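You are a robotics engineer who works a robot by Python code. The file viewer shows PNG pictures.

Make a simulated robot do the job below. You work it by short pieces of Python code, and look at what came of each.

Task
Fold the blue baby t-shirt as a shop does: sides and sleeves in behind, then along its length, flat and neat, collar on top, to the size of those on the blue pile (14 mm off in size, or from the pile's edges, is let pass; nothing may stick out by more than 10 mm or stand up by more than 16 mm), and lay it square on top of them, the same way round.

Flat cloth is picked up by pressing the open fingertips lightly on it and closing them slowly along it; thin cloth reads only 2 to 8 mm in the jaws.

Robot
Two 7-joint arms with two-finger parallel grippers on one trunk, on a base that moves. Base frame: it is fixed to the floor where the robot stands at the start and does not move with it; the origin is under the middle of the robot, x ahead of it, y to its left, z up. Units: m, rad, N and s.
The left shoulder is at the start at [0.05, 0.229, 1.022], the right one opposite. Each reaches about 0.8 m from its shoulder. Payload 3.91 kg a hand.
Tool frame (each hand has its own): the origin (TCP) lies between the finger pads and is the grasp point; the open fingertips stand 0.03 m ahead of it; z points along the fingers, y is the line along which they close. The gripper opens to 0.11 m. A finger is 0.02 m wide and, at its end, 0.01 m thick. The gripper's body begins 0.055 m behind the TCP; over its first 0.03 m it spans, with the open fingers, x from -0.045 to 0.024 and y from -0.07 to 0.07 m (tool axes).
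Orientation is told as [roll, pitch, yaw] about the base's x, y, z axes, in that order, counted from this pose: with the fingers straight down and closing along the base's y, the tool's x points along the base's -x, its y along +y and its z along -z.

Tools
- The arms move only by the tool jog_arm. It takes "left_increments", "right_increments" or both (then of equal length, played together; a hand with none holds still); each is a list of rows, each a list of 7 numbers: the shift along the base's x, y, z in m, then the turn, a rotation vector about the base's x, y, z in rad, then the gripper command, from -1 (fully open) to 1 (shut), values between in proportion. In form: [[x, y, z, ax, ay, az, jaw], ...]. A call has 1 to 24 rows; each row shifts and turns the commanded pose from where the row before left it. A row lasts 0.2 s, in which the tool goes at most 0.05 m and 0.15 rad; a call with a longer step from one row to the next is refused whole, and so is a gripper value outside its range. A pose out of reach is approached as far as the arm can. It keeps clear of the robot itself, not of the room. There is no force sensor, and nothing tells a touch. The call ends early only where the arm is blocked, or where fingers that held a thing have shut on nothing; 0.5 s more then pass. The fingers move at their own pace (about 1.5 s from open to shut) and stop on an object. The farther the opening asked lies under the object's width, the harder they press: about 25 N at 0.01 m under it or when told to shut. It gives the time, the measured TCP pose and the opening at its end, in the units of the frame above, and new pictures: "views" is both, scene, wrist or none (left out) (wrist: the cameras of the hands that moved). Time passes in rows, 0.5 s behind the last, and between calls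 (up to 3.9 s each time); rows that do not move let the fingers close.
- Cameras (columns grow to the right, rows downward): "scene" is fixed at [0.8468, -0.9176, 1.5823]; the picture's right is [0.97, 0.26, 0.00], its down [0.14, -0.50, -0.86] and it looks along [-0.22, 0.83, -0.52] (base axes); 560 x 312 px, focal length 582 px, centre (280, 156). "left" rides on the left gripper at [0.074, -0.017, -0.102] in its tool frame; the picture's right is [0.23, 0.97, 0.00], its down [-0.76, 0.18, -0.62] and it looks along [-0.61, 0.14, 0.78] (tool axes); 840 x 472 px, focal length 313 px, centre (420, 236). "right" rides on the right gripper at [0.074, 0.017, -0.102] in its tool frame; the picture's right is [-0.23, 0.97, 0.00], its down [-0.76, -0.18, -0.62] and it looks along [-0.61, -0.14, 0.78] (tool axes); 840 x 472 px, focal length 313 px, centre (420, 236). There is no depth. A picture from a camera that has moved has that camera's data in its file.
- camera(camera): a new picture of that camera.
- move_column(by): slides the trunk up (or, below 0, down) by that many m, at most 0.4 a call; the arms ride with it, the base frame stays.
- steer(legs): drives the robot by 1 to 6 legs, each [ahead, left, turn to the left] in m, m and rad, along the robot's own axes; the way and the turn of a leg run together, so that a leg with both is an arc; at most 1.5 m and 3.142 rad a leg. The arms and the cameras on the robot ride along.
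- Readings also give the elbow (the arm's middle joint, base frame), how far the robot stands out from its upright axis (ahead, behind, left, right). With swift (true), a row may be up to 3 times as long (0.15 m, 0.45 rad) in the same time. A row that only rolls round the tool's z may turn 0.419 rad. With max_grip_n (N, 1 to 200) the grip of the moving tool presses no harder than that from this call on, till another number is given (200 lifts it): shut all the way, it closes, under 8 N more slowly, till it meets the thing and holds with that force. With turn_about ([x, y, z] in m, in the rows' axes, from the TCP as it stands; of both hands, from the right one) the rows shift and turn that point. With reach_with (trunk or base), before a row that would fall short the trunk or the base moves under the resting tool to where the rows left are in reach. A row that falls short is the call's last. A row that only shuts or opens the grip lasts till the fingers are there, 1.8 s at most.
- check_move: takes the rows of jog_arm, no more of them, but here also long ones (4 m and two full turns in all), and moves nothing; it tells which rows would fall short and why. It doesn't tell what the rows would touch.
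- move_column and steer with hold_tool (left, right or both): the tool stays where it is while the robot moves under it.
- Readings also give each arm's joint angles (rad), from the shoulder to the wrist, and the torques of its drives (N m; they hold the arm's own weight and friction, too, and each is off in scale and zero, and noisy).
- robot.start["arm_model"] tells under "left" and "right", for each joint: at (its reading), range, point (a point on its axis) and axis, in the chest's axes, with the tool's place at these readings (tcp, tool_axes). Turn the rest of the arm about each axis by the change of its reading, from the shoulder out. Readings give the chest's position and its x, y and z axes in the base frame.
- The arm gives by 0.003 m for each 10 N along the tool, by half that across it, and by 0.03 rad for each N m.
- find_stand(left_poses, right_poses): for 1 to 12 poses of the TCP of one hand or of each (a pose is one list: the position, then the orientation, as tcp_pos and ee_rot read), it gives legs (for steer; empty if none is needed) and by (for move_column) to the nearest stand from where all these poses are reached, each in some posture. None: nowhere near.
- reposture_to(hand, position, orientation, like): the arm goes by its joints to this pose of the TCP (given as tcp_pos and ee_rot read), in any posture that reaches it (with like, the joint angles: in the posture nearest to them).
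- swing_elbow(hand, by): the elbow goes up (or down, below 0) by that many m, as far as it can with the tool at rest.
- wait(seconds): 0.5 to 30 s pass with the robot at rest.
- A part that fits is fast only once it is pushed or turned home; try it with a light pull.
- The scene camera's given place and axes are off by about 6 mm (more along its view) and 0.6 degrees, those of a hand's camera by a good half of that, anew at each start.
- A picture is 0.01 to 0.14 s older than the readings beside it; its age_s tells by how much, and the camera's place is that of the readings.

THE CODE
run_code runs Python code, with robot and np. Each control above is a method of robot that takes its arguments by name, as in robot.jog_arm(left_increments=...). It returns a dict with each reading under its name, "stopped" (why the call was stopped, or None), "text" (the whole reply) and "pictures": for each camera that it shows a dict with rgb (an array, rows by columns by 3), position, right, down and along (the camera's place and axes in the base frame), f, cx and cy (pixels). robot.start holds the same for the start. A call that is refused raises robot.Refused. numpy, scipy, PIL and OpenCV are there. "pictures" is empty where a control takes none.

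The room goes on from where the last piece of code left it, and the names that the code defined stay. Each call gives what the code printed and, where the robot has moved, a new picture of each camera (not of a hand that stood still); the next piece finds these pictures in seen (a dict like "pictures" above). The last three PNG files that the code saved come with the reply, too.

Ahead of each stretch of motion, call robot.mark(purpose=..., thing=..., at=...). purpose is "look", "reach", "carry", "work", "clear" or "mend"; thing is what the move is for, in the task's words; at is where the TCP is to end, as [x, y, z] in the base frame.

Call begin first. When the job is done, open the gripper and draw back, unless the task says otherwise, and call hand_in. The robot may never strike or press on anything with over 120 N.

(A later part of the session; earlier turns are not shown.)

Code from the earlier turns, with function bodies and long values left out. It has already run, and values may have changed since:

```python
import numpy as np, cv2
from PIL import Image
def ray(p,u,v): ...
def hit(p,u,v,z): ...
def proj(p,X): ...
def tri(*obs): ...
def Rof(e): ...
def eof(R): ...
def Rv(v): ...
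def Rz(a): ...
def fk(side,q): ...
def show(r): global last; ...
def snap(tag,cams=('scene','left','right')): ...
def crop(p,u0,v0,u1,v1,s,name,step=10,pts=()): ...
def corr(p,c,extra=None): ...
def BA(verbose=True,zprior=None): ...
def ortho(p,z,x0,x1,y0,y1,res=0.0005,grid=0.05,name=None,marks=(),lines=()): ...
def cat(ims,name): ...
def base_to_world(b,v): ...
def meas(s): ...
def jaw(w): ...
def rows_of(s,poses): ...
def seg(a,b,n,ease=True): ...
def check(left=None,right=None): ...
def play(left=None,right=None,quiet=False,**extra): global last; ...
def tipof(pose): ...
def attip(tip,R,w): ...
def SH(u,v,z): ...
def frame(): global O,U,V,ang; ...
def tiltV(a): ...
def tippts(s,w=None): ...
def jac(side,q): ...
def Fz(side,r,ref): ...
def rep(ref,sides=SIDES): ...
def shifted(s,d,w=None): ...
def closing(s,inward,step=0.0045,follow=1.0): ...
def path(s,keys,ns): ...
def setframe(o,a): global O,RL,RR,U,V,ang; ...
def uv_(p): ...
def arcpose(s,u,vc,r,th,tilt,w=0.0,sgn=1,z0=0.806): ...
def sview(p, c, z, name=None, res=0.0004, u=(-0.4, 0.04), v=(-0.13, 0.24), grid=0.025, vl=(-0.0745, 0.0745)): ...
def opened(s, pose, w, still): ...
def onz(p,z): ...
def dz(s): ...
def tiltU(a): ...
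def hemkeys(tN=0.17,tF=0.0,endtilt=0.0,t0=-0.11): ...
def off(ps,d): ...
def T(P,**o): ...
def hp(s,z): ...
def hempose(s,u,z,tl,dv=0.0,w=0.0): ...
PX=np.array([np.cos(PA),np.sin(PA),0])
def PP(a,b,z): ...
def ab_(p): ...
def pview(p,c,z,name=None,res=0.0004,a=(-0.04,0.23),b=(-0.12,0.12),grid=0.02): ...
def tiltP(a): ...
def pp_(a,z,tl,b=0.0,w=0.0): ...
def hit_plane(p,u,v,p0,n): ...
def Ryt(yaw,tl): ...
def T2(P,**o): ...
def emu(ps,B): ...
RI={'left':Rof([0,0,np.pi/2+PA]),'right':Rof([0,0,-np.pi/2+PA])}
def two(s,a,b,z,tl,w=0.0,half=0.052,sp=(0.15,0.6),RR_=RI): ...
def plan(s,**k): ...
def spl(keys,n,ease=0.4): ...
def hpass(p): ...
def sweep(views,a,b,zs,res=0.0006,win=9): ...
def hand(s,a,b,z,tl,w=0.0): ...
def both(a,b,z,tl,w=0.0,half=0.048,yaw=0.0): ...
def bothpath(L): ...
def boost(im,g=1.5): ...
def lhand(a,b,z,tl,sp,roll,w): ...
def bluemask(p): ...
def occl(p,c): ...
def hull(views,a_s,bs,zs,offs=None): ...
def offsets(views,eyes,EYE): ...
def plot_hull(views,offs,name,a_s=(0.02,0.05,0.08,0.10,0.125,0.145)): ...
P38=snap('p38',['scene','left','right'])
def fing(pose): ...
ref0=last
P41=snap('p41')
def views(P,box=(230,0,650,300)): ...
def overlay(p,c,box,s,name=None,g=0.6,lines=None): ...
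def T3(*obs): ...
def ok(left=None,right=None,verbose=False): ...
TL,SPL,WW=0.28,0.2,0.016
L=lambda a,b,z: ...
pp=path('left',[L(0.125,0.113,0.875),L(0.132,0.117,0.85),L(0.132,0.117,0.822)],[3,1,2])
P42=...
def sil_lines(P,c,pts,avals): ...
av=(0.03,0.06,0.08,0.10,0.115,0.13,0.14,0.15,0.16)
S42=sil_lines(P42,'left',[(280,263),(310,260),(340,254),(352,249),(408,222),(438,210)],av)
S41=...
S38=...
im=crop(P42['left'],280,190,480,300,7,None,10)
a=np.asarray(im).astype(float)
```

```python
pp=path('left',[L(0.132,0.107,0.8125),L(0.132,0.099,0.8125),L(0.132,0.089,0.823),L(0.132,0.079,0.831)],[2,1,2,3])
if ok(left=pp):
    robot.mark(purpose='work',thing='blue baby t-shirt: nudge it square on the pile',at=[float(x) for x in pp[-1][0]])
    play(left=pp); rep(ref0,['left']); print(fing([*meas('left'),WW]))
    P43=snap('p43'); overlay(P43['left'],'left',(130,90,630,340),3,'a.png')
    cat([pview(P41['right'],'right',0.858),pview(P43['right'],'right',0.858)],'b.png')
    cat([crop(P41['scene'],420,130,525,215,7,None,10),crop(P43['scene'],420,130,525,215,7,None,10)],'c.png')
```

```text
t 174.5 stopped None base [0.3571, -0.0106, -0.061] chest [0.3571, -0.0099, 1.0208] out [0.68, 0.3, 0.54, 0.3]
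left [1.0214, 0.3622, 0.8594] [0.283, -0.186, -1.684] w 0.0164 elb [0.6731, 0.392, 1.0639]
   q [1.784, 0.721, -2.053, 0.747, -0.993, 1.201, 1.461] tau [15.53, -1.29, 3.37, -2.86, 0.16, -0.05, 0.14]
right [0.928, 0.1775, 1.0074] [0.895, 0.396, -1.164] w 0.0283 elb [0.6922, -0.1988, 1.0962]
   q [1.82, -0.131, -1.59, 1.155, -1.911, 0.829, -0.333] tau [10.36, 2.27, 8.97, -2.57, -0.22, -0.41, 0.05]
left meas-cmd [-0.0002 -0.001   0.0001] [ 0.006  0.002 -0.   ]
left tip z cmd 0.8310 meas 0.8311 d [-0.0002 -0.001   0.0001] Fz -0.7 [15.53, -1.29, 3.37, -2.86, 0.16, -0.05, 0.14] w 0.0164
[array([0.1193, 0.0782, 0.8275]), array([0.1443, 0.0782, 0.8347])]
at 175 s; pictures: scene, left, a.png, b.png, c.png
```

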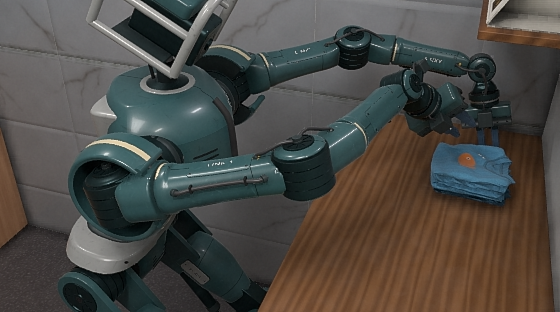

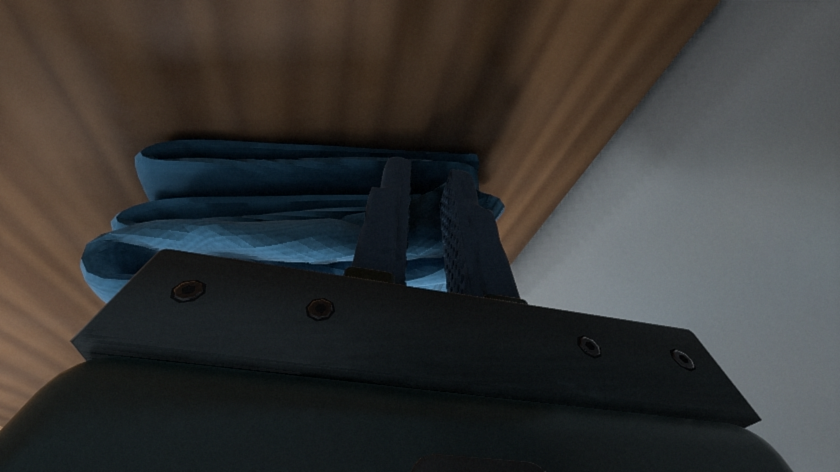

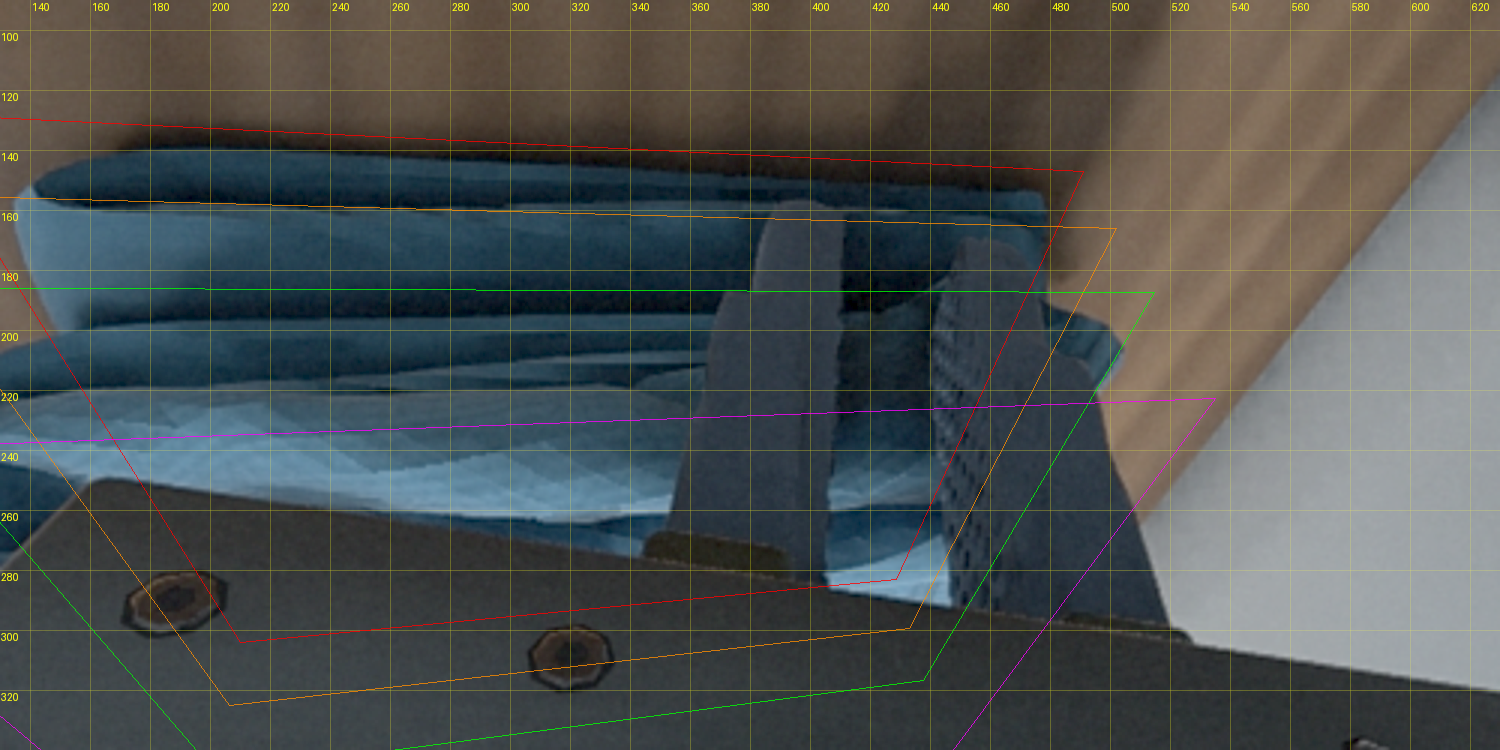

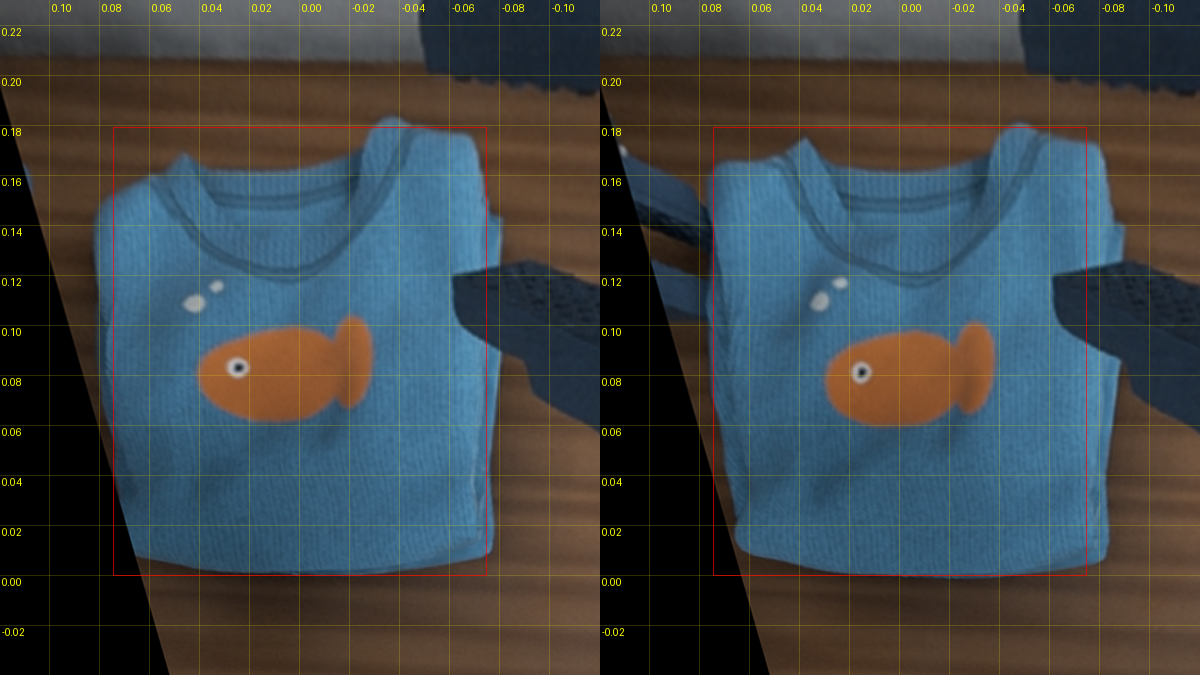

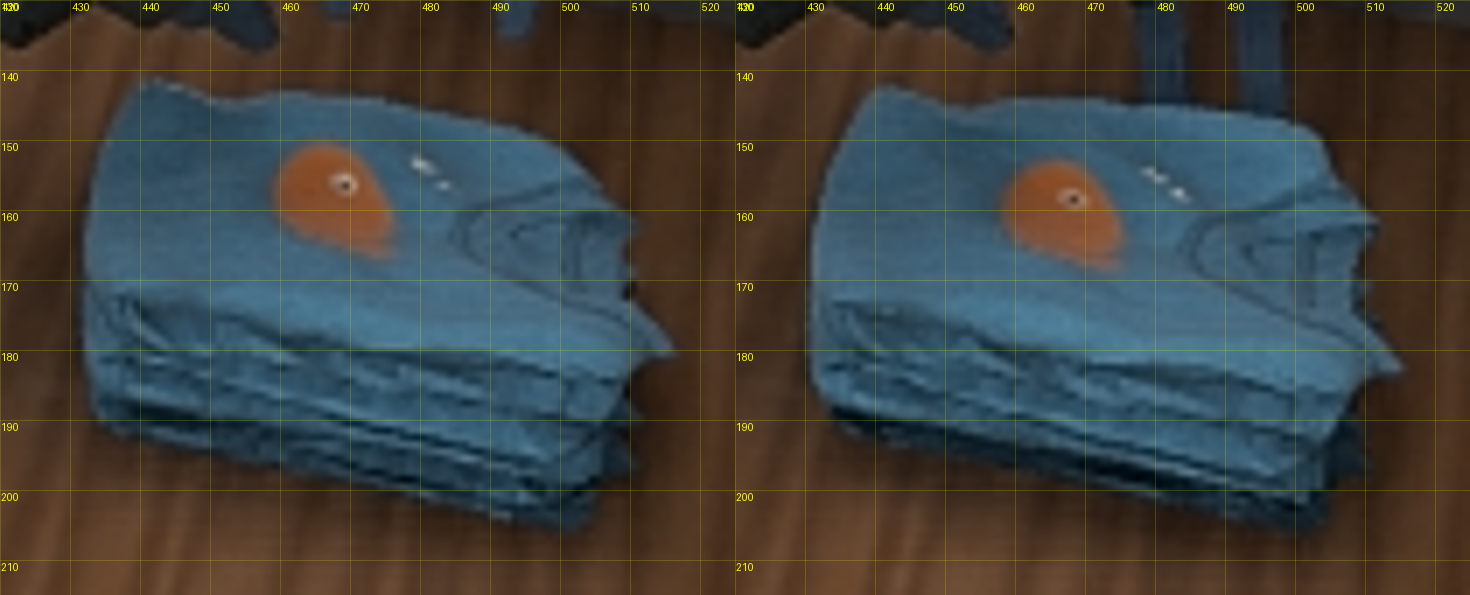

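```python
def rhand(a,b,z,tl,sp,roll,w):
    R=tiltP(tl)@Rv(PX*sp)@RI['right']; R=Rv(R[:,2]*roll)@R
    return attip(PP(a,b,z),R,w)
print(np.abs(rhand(0.1,-0.1,0.82,0.7,0.6,0,0)[1]-hand('right',0.1,-0.1,0.82,0.7)[1]).max())
def corners(pose):
    p,R,w=pose
    body=np.array([ab_(p+R@np.array([x,y,z])) for x in(-0.045,0.024) for y in(-0.07,0.07) for z in(-0.055,-0.085)])
    tip=np.array([ab_(p+R@np.array([x,y,0.03])) for x in(-0.01,0.01) for y in(-0.01-w/2,0.01+w/2)])
    return body,tip
for tl,sp,roll in ((0.7,0.6,0),(0.7,0.6,0.3),(0.7,0.6,-0.3),(0.6,0.6,0),(0.5,0.6,0),(0.5,0.7,0),(0.4,0.8,0),(0.3,0.8,0),(0.2,0.9,0)):
    K=rhand(0.115,-0.085,0.82,tl,sp,roll,0.0)
    body,tip=corners(K)
    print(tl,sp,roll,'body low',body[body[:,2].argmin()].round(3),'lead',tip[np.argsort(-tip[:,1])[:2]].round(3).tolist(), ok(right=[rhand(0.105,-0.115,0.86,tl,sp,roll,0),rhand(0.115,-0.11,0.82,tl,sp,roll,0),K]))
```

```text
0.0
0.7 0.6 0 body low [ 0.033 -0.17   0.809] lead [[0.104, -0.077, 0.818], [0.119, -0.077, 0.831]] True
0.7 0.6 0.3 body low [ 0.017 -0.151  0.812] lead [[0.105, -0.075, 0.821], [0.122, -0.08, 0.831]] True
0.7 0.6 -0.3 body low [ 0.052 -0.186  0.812] lead [[0.115, -0.075, 0.83], [0.103, -0.08, 0.815]] True
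0.6 0.6 0 body low [ 0.032 -0.17   0.817] lead [[0.104, -0.077, 0.819], [0.12, -0.077, 0.83]] True
0.5 0.6 0 body low [ 0.032 -0.17   0.826] lead [[0.121, -0.077, 0.83], [0.104, -0.077, 0.82]] True
0.5 0.7 0 body low [ 0.036 -0.174  0.818] lead [[0.121, -0.077, 0.83], [0.103, -0.077, 0.821]] True
0.4 0.8 0 body low [ 0.04  -0.177  0.818] lead [[0.121, -0.078, 0.831], [0.103, -0.078, 0.823]] True
right hand would fall short: row 3 (row 3: joint 2 at its end (1 is at the shoulder); short by 0.024 m and 0.0 rad; no clear posture reaches the last pose from here; it does with the base 0.1 m ahead and 0.0 to the left; with reach_with the robot looks for a p
0.3 0.8 0 body low [ 0.04  -0.177  0.825] lead [[0.122, -0.078, 0.83], [0.103, -0.078, 0.824]] False
right hand would fall short: row 2, 3 (row 2: joint 2 at its end (1 is at the shoulder); short by 0.03 m and 0.0 rad; no clear posture reaches the last pose from here; it does with the base 0.1 m ahead and 0.0 to the left; with reach_with the robot looks for a
0.2 0.9 0 body low [ 0.043 -0.18   0.823] lead [[0.123, -0.079, 0.83], [0.104, -0.079, 0.826]] False
at 175 s; pictures: scene
```

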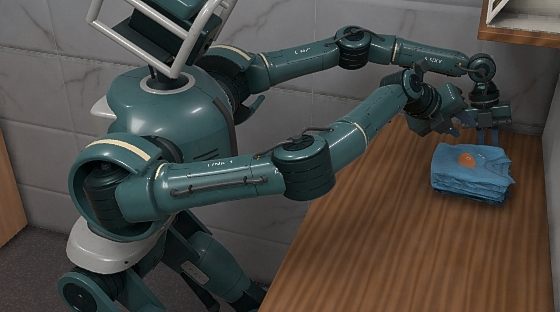

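```python
Rr=lambda a,b,z,w=0.0,tl=0.5: rhand(a,b,z,tl,0.6,0,w)
pr=path('right',[Rr(0.098,-0.118,0.875,0.006,0.55),Rr(0.112,-0.115,0.835,0.003),Rr(0.115,-0.110,0.818,0.003)],[4,2,2])
pl=path('left',[L(0.132,0.079,0.836)],[8])
if ok(left=pl,right=pr):
    robot.mark(purpose='mend',thing='upper shirt of the blue pile: ease it back to its place',at=[float(x) for x in pr[-1][0]])
    play(left=pl,right=pr); rep(ref0); print(fing([*meas('right'),0.003]))
    P44=snap('p44'); overlay(P44['left'],'left',(60,90,560,340),3,'a.png')
    overlay(P44['right'],'right',(200,0,700,300),3,'b.png')
    cat([crop(P41['scene'],420,130,525,215,7,None,10),crop(P44['scene'],420,130,525,215,7,None,10)],'c.png')
```

```text
t 177.0 stopped None base [0.3571, -0.0106, -0.061] chest [0.3572, -0.01, 1.0208] out [0.68, 0.3, 0.54, 0.3]
left [1.0218, 0.3619, 0.8649] [0.283, -0.189, -1.684] w 0.0164 elb [0.673, 0.3909, 1.066]
   q [1.792, 0.717, -2.051, 0.742, -0.993, 1.211, 1.461] tau [15.59, -2.0, 3.49, -3.16, 0.16, 0.01, 0.14]
right [0.9881, 0.1538, 0.8399] [0.584, 0.516, -1.307] w 0.0021 elb [0.691, -0.158, 0.992]
   q [1.471, -0.269, -1.534, 0.625, -1.607, 0.771, -0.874] tau [12.01, -1.61, 5.55, 0.95, -0.02, -0.6, 0.08]
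left meas-cmd [ 0.0002 -0.0013  0.0006] [ 0.003  0.002 -0.   ]
right meas-cmd [-0.0006  0.001   0.0002] [-0.003 -0.     0.005]
left tip z cmd 0.8360 meas 0.8366 d [ 0.0002 -0.0013  0.0006] Fz -1.0 [15.59, -2.0, 3.49, -3.16, 0.16, 0.01, 0.14] w 0.0164
right tip z cmd 0.8180 meas 0.8181 d [-0.0006  0.001   0.0002] Fz 1.1 [12.01, -1.61, 5.55, 0.95, -0.02, -0.6, 0.08] w 0.0021
[array([ 0.1086, -0.1091,  0.815 ]), array([ 0.12  , -0.109 ,  0.8212])]
at 178 s; pictures: scene, right, left, a.png, b.png, c.png
```

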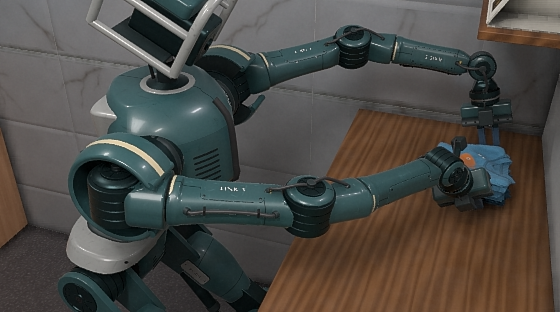

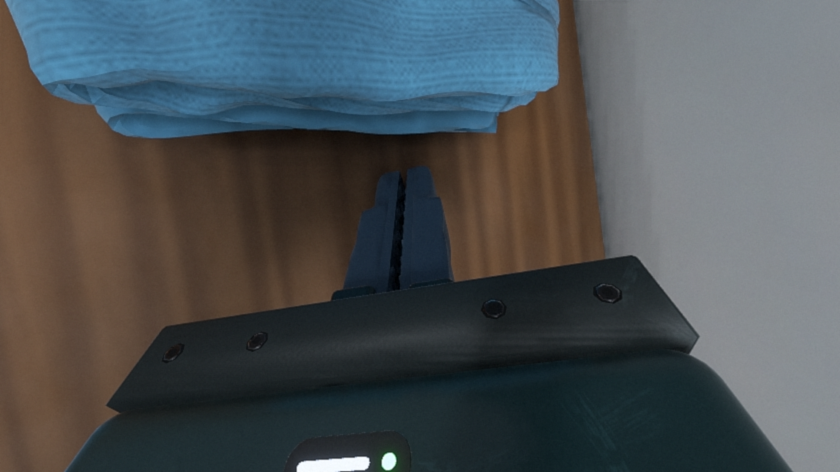

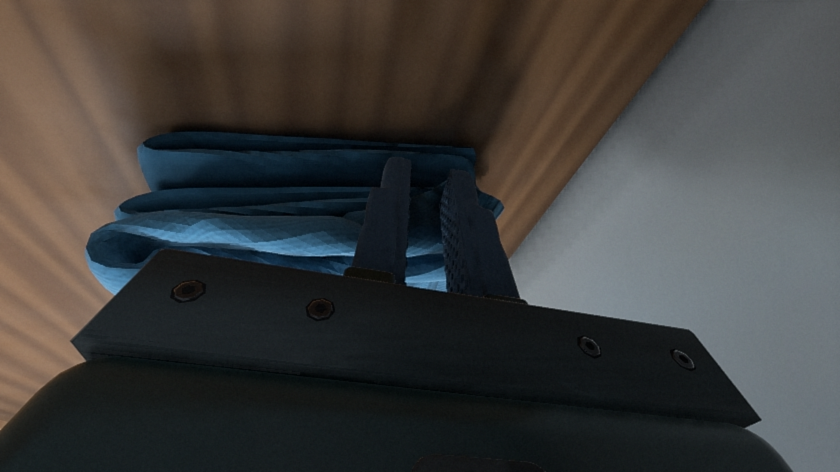

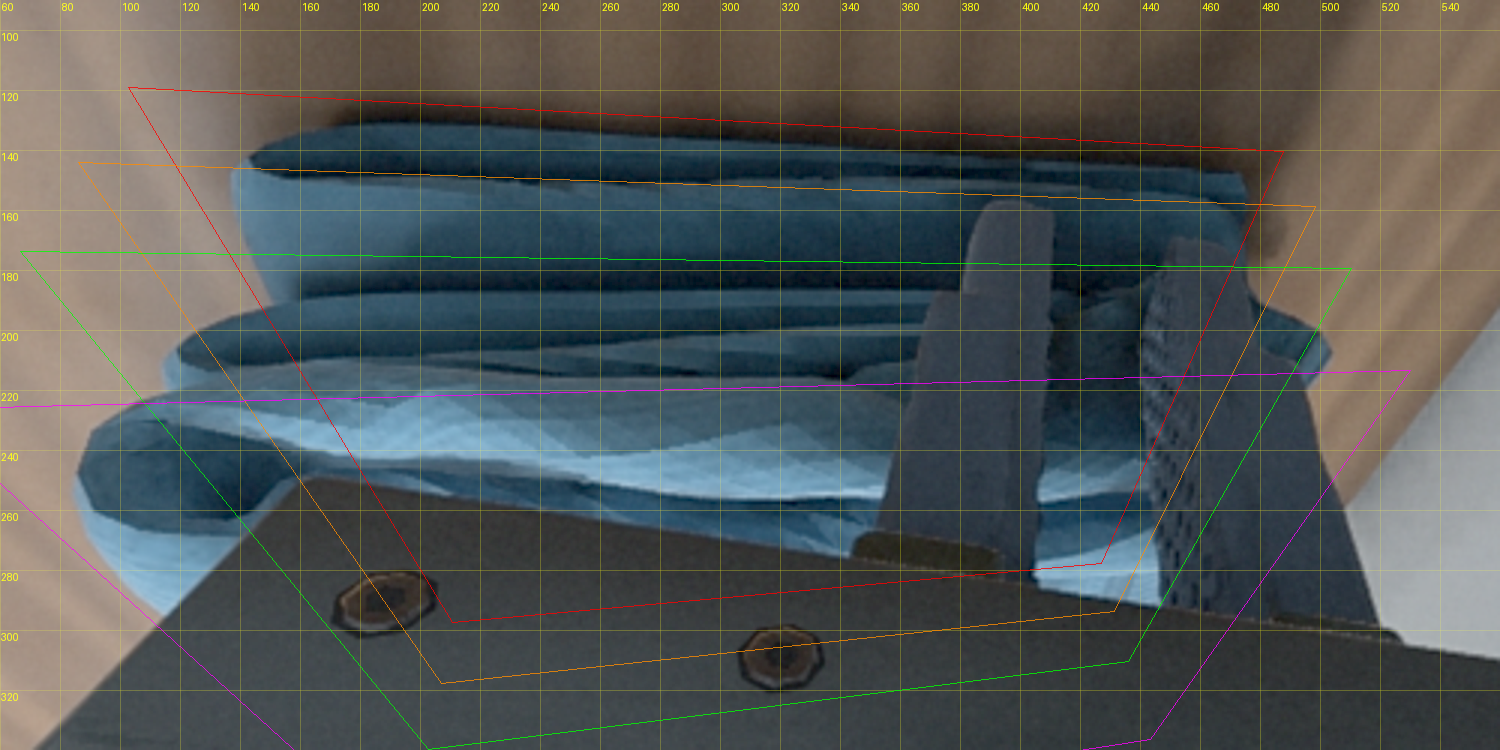

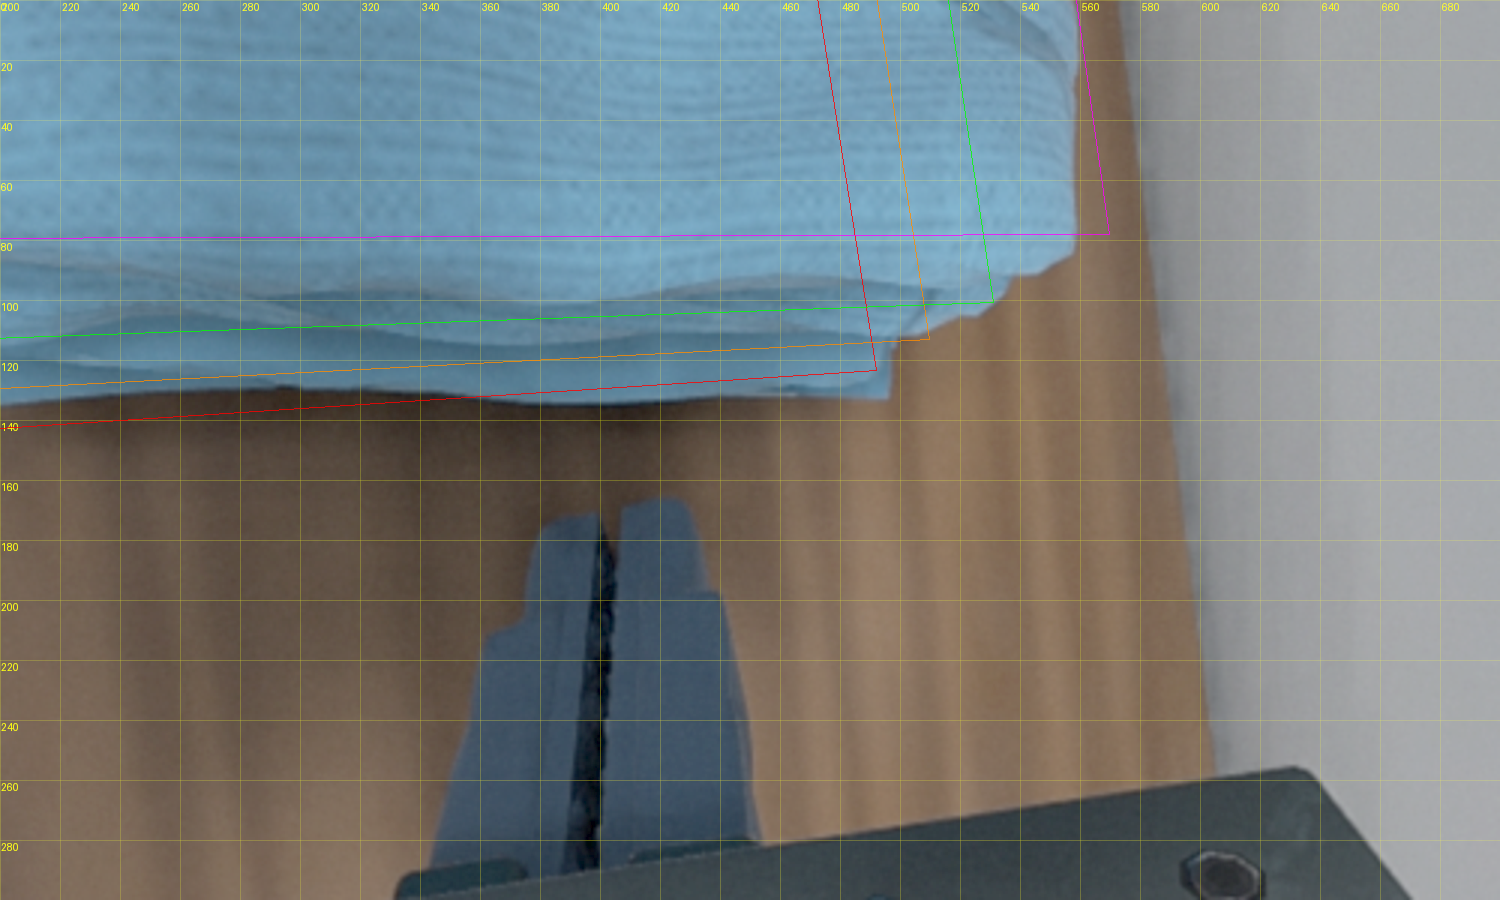

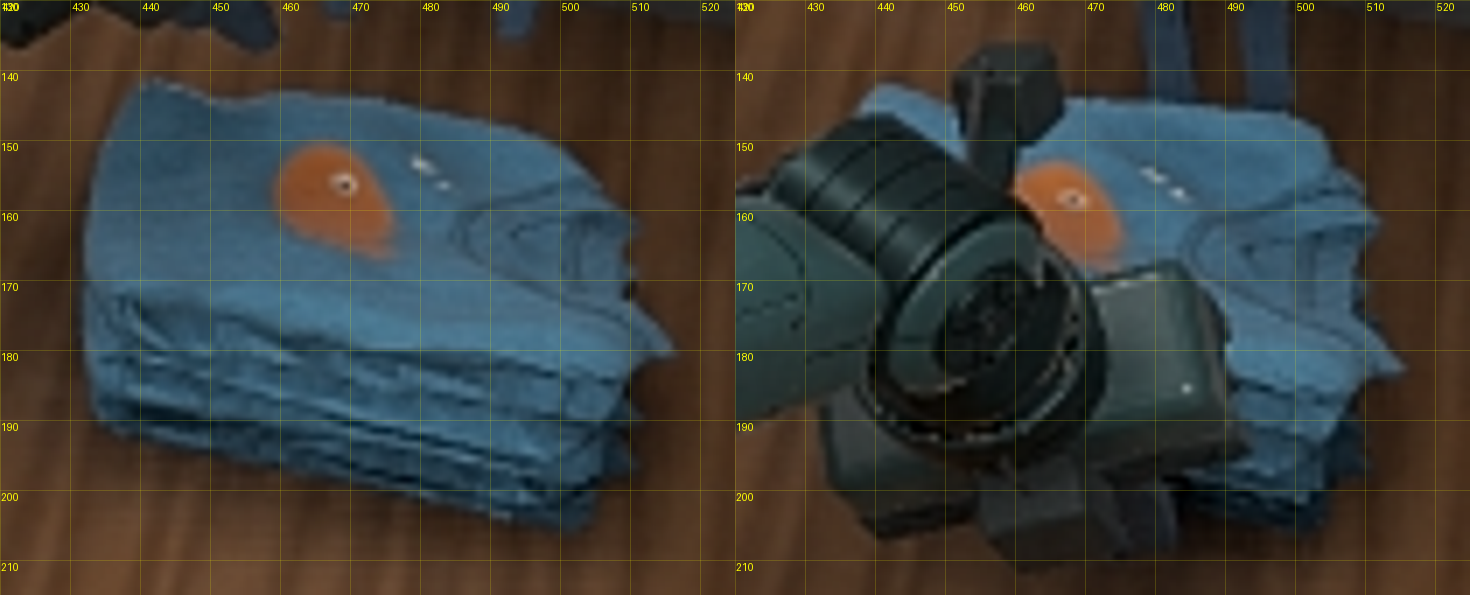

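```python
crop(P43['right'],370,170,430,220,12,'c.png',10)
for z in (0.815,0.82,0.825): print(z,[ab_(hit(corr(P44['right'],'right'),u,v,z)).round(4).tolist() for u,v in((140,138),(290,129),(400,135),(496,133))])
pr=path('right',[Rr(0.115,-0.099,0.817,0.003),Rr(0.115,-0.088,0.819,0.003)],[1,3])
if ok(right=pr):
    robot.mark(purpose='mend',thing='upper shirt of the blue pile: ease it back to its place',at=[float(x) for x in pr[-1][0]])
    play(right=pr); rep(ref0); print(fing([*meas('right'),0.003]))
    P45=snap('p45'); overlay(P45['left'],'left',(60,90,560,340),3,'a.png')
    overlay(P45['right'],'right',(100,0,600,300),3,'b.png')
    cat([crop(P41['scene'],420,130,525,215,7,None,10),crop(P45['scene'],420,130,525,215,7,None,10)],'c.png')
```

```text
0.815 [[0.0123, -0.0782, 0.815], [0.0644, -0.0781, 0.815], [0.1136, -0.084, 0.815], [0.1694, -0.0867, 0.815]]
0.82 [[0.0139, -0.0798, 0.82], [0.0642, -0.0797, 0.82], [0.1117, -0.0854, 0.82], [0.1656, -0.088, 0.82]]
0.825 [[0.0155, -0.0814, 0.825], [0.064, -0.0813, 0.825], [0.1098, -0.0868, 0.825], [0.1618, -0.0893, 0.825]]
t 180.3 stopped None base [0.3571, -0.0106, -0.061] chest [0.3571, -0.01, 1.0208] out [0.68, 0.3, 0.54, 0.3]
left [1.022, 0.3646, 0.8648] [0.284, -0.183, -1.681] w 0.0164 elb [0.6729, 0.392, 1.0658]
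   q [1.792, 0.719, -2.053, 0.738, -0.997, 1.211, 1.461] tau [15.37, -3.63, 4.11, -1.17, 1.06, 0.18, 0.15]
right [0.991, 0.1727, 0.8403] [0.583, 0.511, -1.312] w 0.0021 elb [0.6779, -0.1201, 0.9939]
   q [1.47, -0.4, -1.501, 0.417, -1.571, 0.784, -0.979] tau [11.06, -6.87, 5.49, 3.1, 0.46, -0.92, -0.06]
right meas-cmd [ 0.0011 -0.0021 -0.0004] [-0.008 -0.     0.   ]
left tip z cmd 0.8360 meas 0.8365 d [0.0004 0.0014 0.0005] Fz -1.8 [15.37, -3.63, 4.11, -1.17, 1.06, 0.18, 0.15] w 0.0164
right tip z cmd 0.8190 meas 0.8185 d [ 0.0011 -0.0021 -0.0004] Fz -0.5 [11.06, -6.87, 5.49, 3.1, 0.46, -0.92, -0.06] w 0.0021
[array([ 0.1105, -0.0902,  0.8153]), array([ 0.1219, -0.0902,  0.8216])]
at 180 s; pictures: scene, right, a.png, b.png, c.png
```

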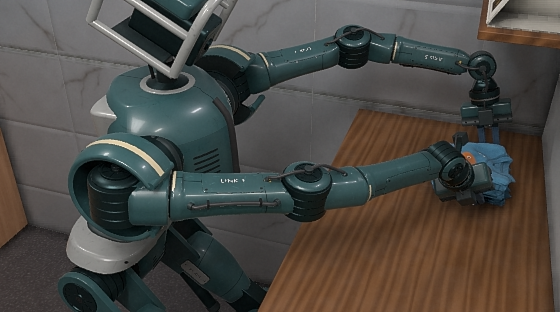

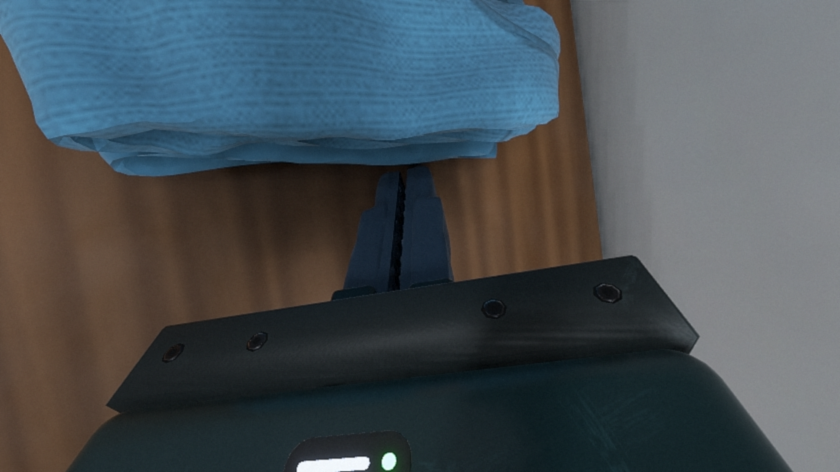

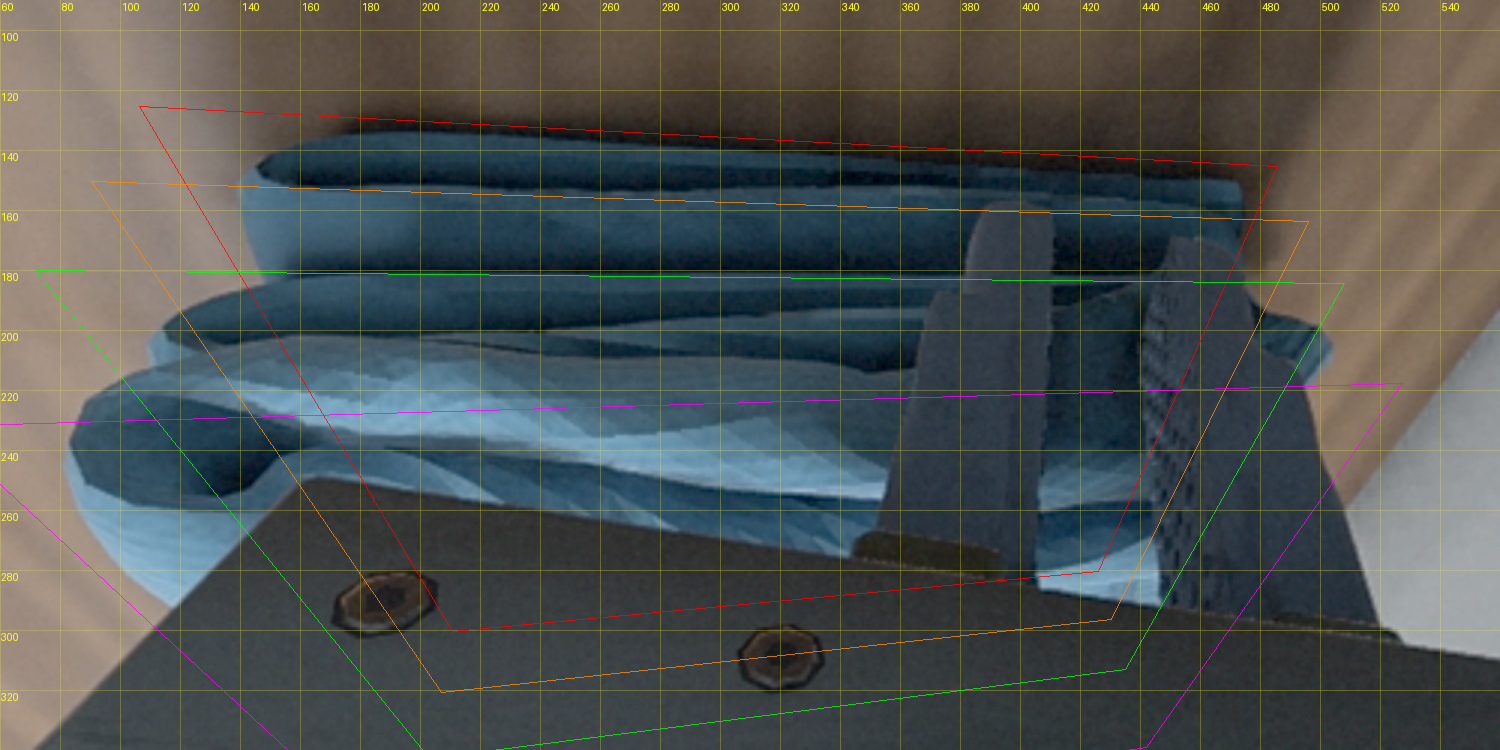

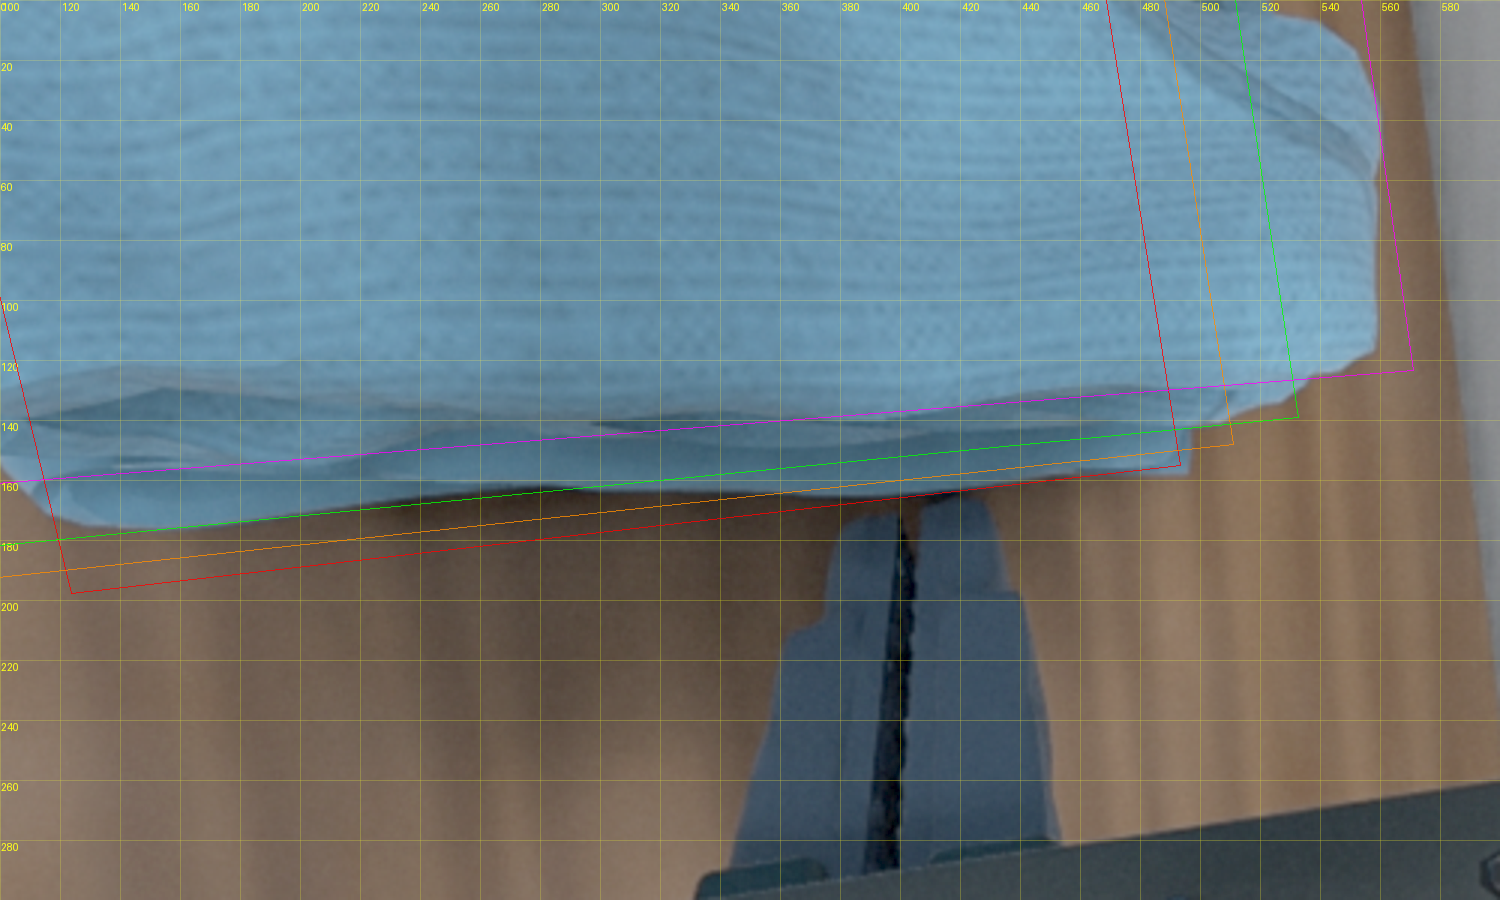

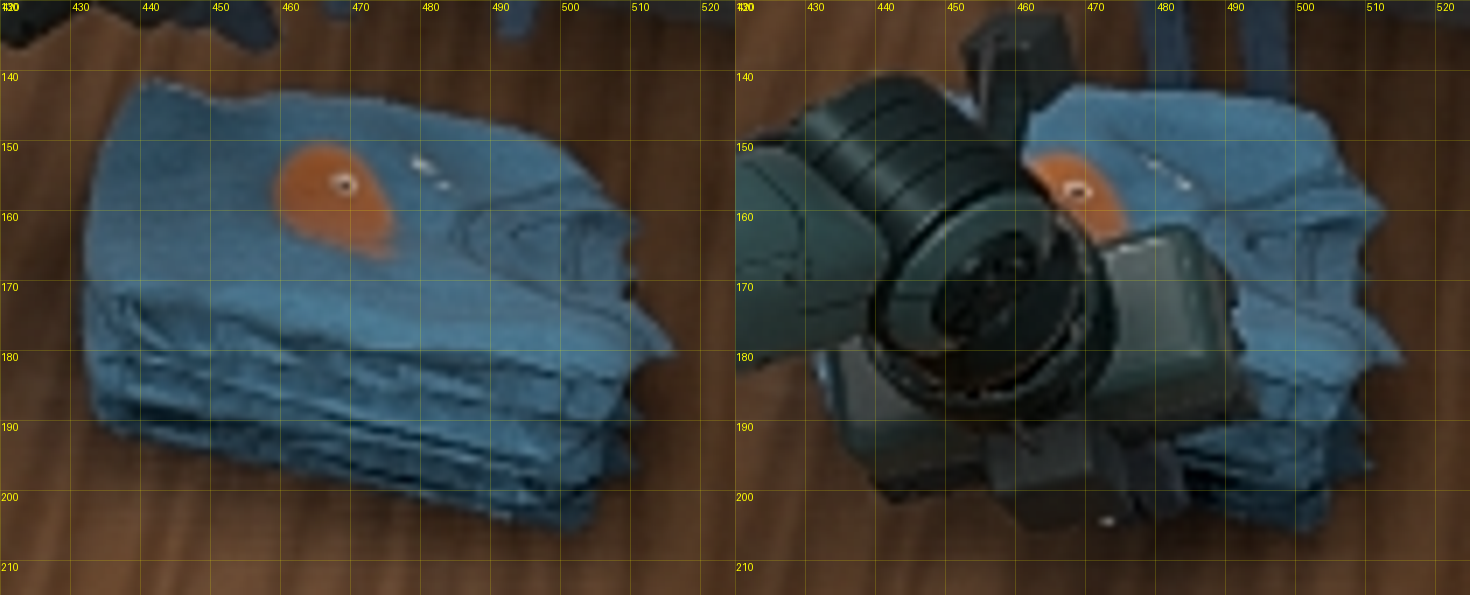

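```python
pl=path('left',[L(0.132,0.0795,0.843)],[3])
robot.mark(purpose='work',thing='blue baby t-shirt: nudge it square on the pile',at=[float(x) for x in pl[-1][0]])
play(left=pl); rep(ref0); print(fing([*meas('left'),WW]),fing([*meas('right'),0.003]))
P46=snap('p46'); overlay(P46['left'],'left',(60,90,560,340),3,'a.png')
overlay(P46['right'],'right',(100,0,600,300),3,'b.png')
im=crop(P46['left'],330,130,530,300,6,None,10); a=np.asarray(im).astype(float); Image.fromarray((255*np.clip(a/150,0,1)**0.6).astype(np.uint8)).save('c.png')
```

```text
t 181.5 stopped None base [0.3571, -0.0106, -0.061] chest [0.3572, -0.0099, 1.0208] out [0.68, 0.3, 0.54, 0.3]
left [1.0217, 0.3628, 0.8715] [0.283, -0.188, -1.684] w 0.0164 elb [0.6729, 0.3911, 1.0681]
   q [1.803, 0.717, -2.049, 0.738, -0.995, 1.225, 1.461] tau [14.96, -1.98, 3.73, -3.25, 0.24, 0.01, 0.06]
right [0.9892, 0.1761, 0.8407] [0.585, 0.517, -1.306] w 0.0021 elb [0.6768, -0.118, 0.9939]
   q [1.468, -0.403, -1.499, 0.415, -1.569, 0.78, -0.983] tau [11.03, -1.47, 4.31, 1.36, 0.11, -0.52, 0.03]
left meas-cmd [ 0.0001 -0.0009  0.0002] [ 0.004  0.002 -0.   ]
left tip z cmd 0.8430 meas 0.8432 d [ 0.0001 -0.0009  0.0002] Fz -0.7 [14.96, -1.98, 3.73, -3.25, 0.24, 0.01, 0.06] w 0.0164
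right tip z cmd 0.8190 meas 0.8190 d [-0.0007  0.0013 -0.    ] Fz 1.9 [11.03, -1.47, 4.31, 1.36, 0.11, -0.52, 0.03] w 0.0021
[array([0.1196, 0.0788, 0.8396]), array([0.1446, 0.0787, 0.8468])] [array([ 0.1084, -0.0867,  0.8158]), array([ 0.1198, -0.0867,  0.8221])]
at 182 s; pictures: scene, right, left, a.png, b.png, c.png
```

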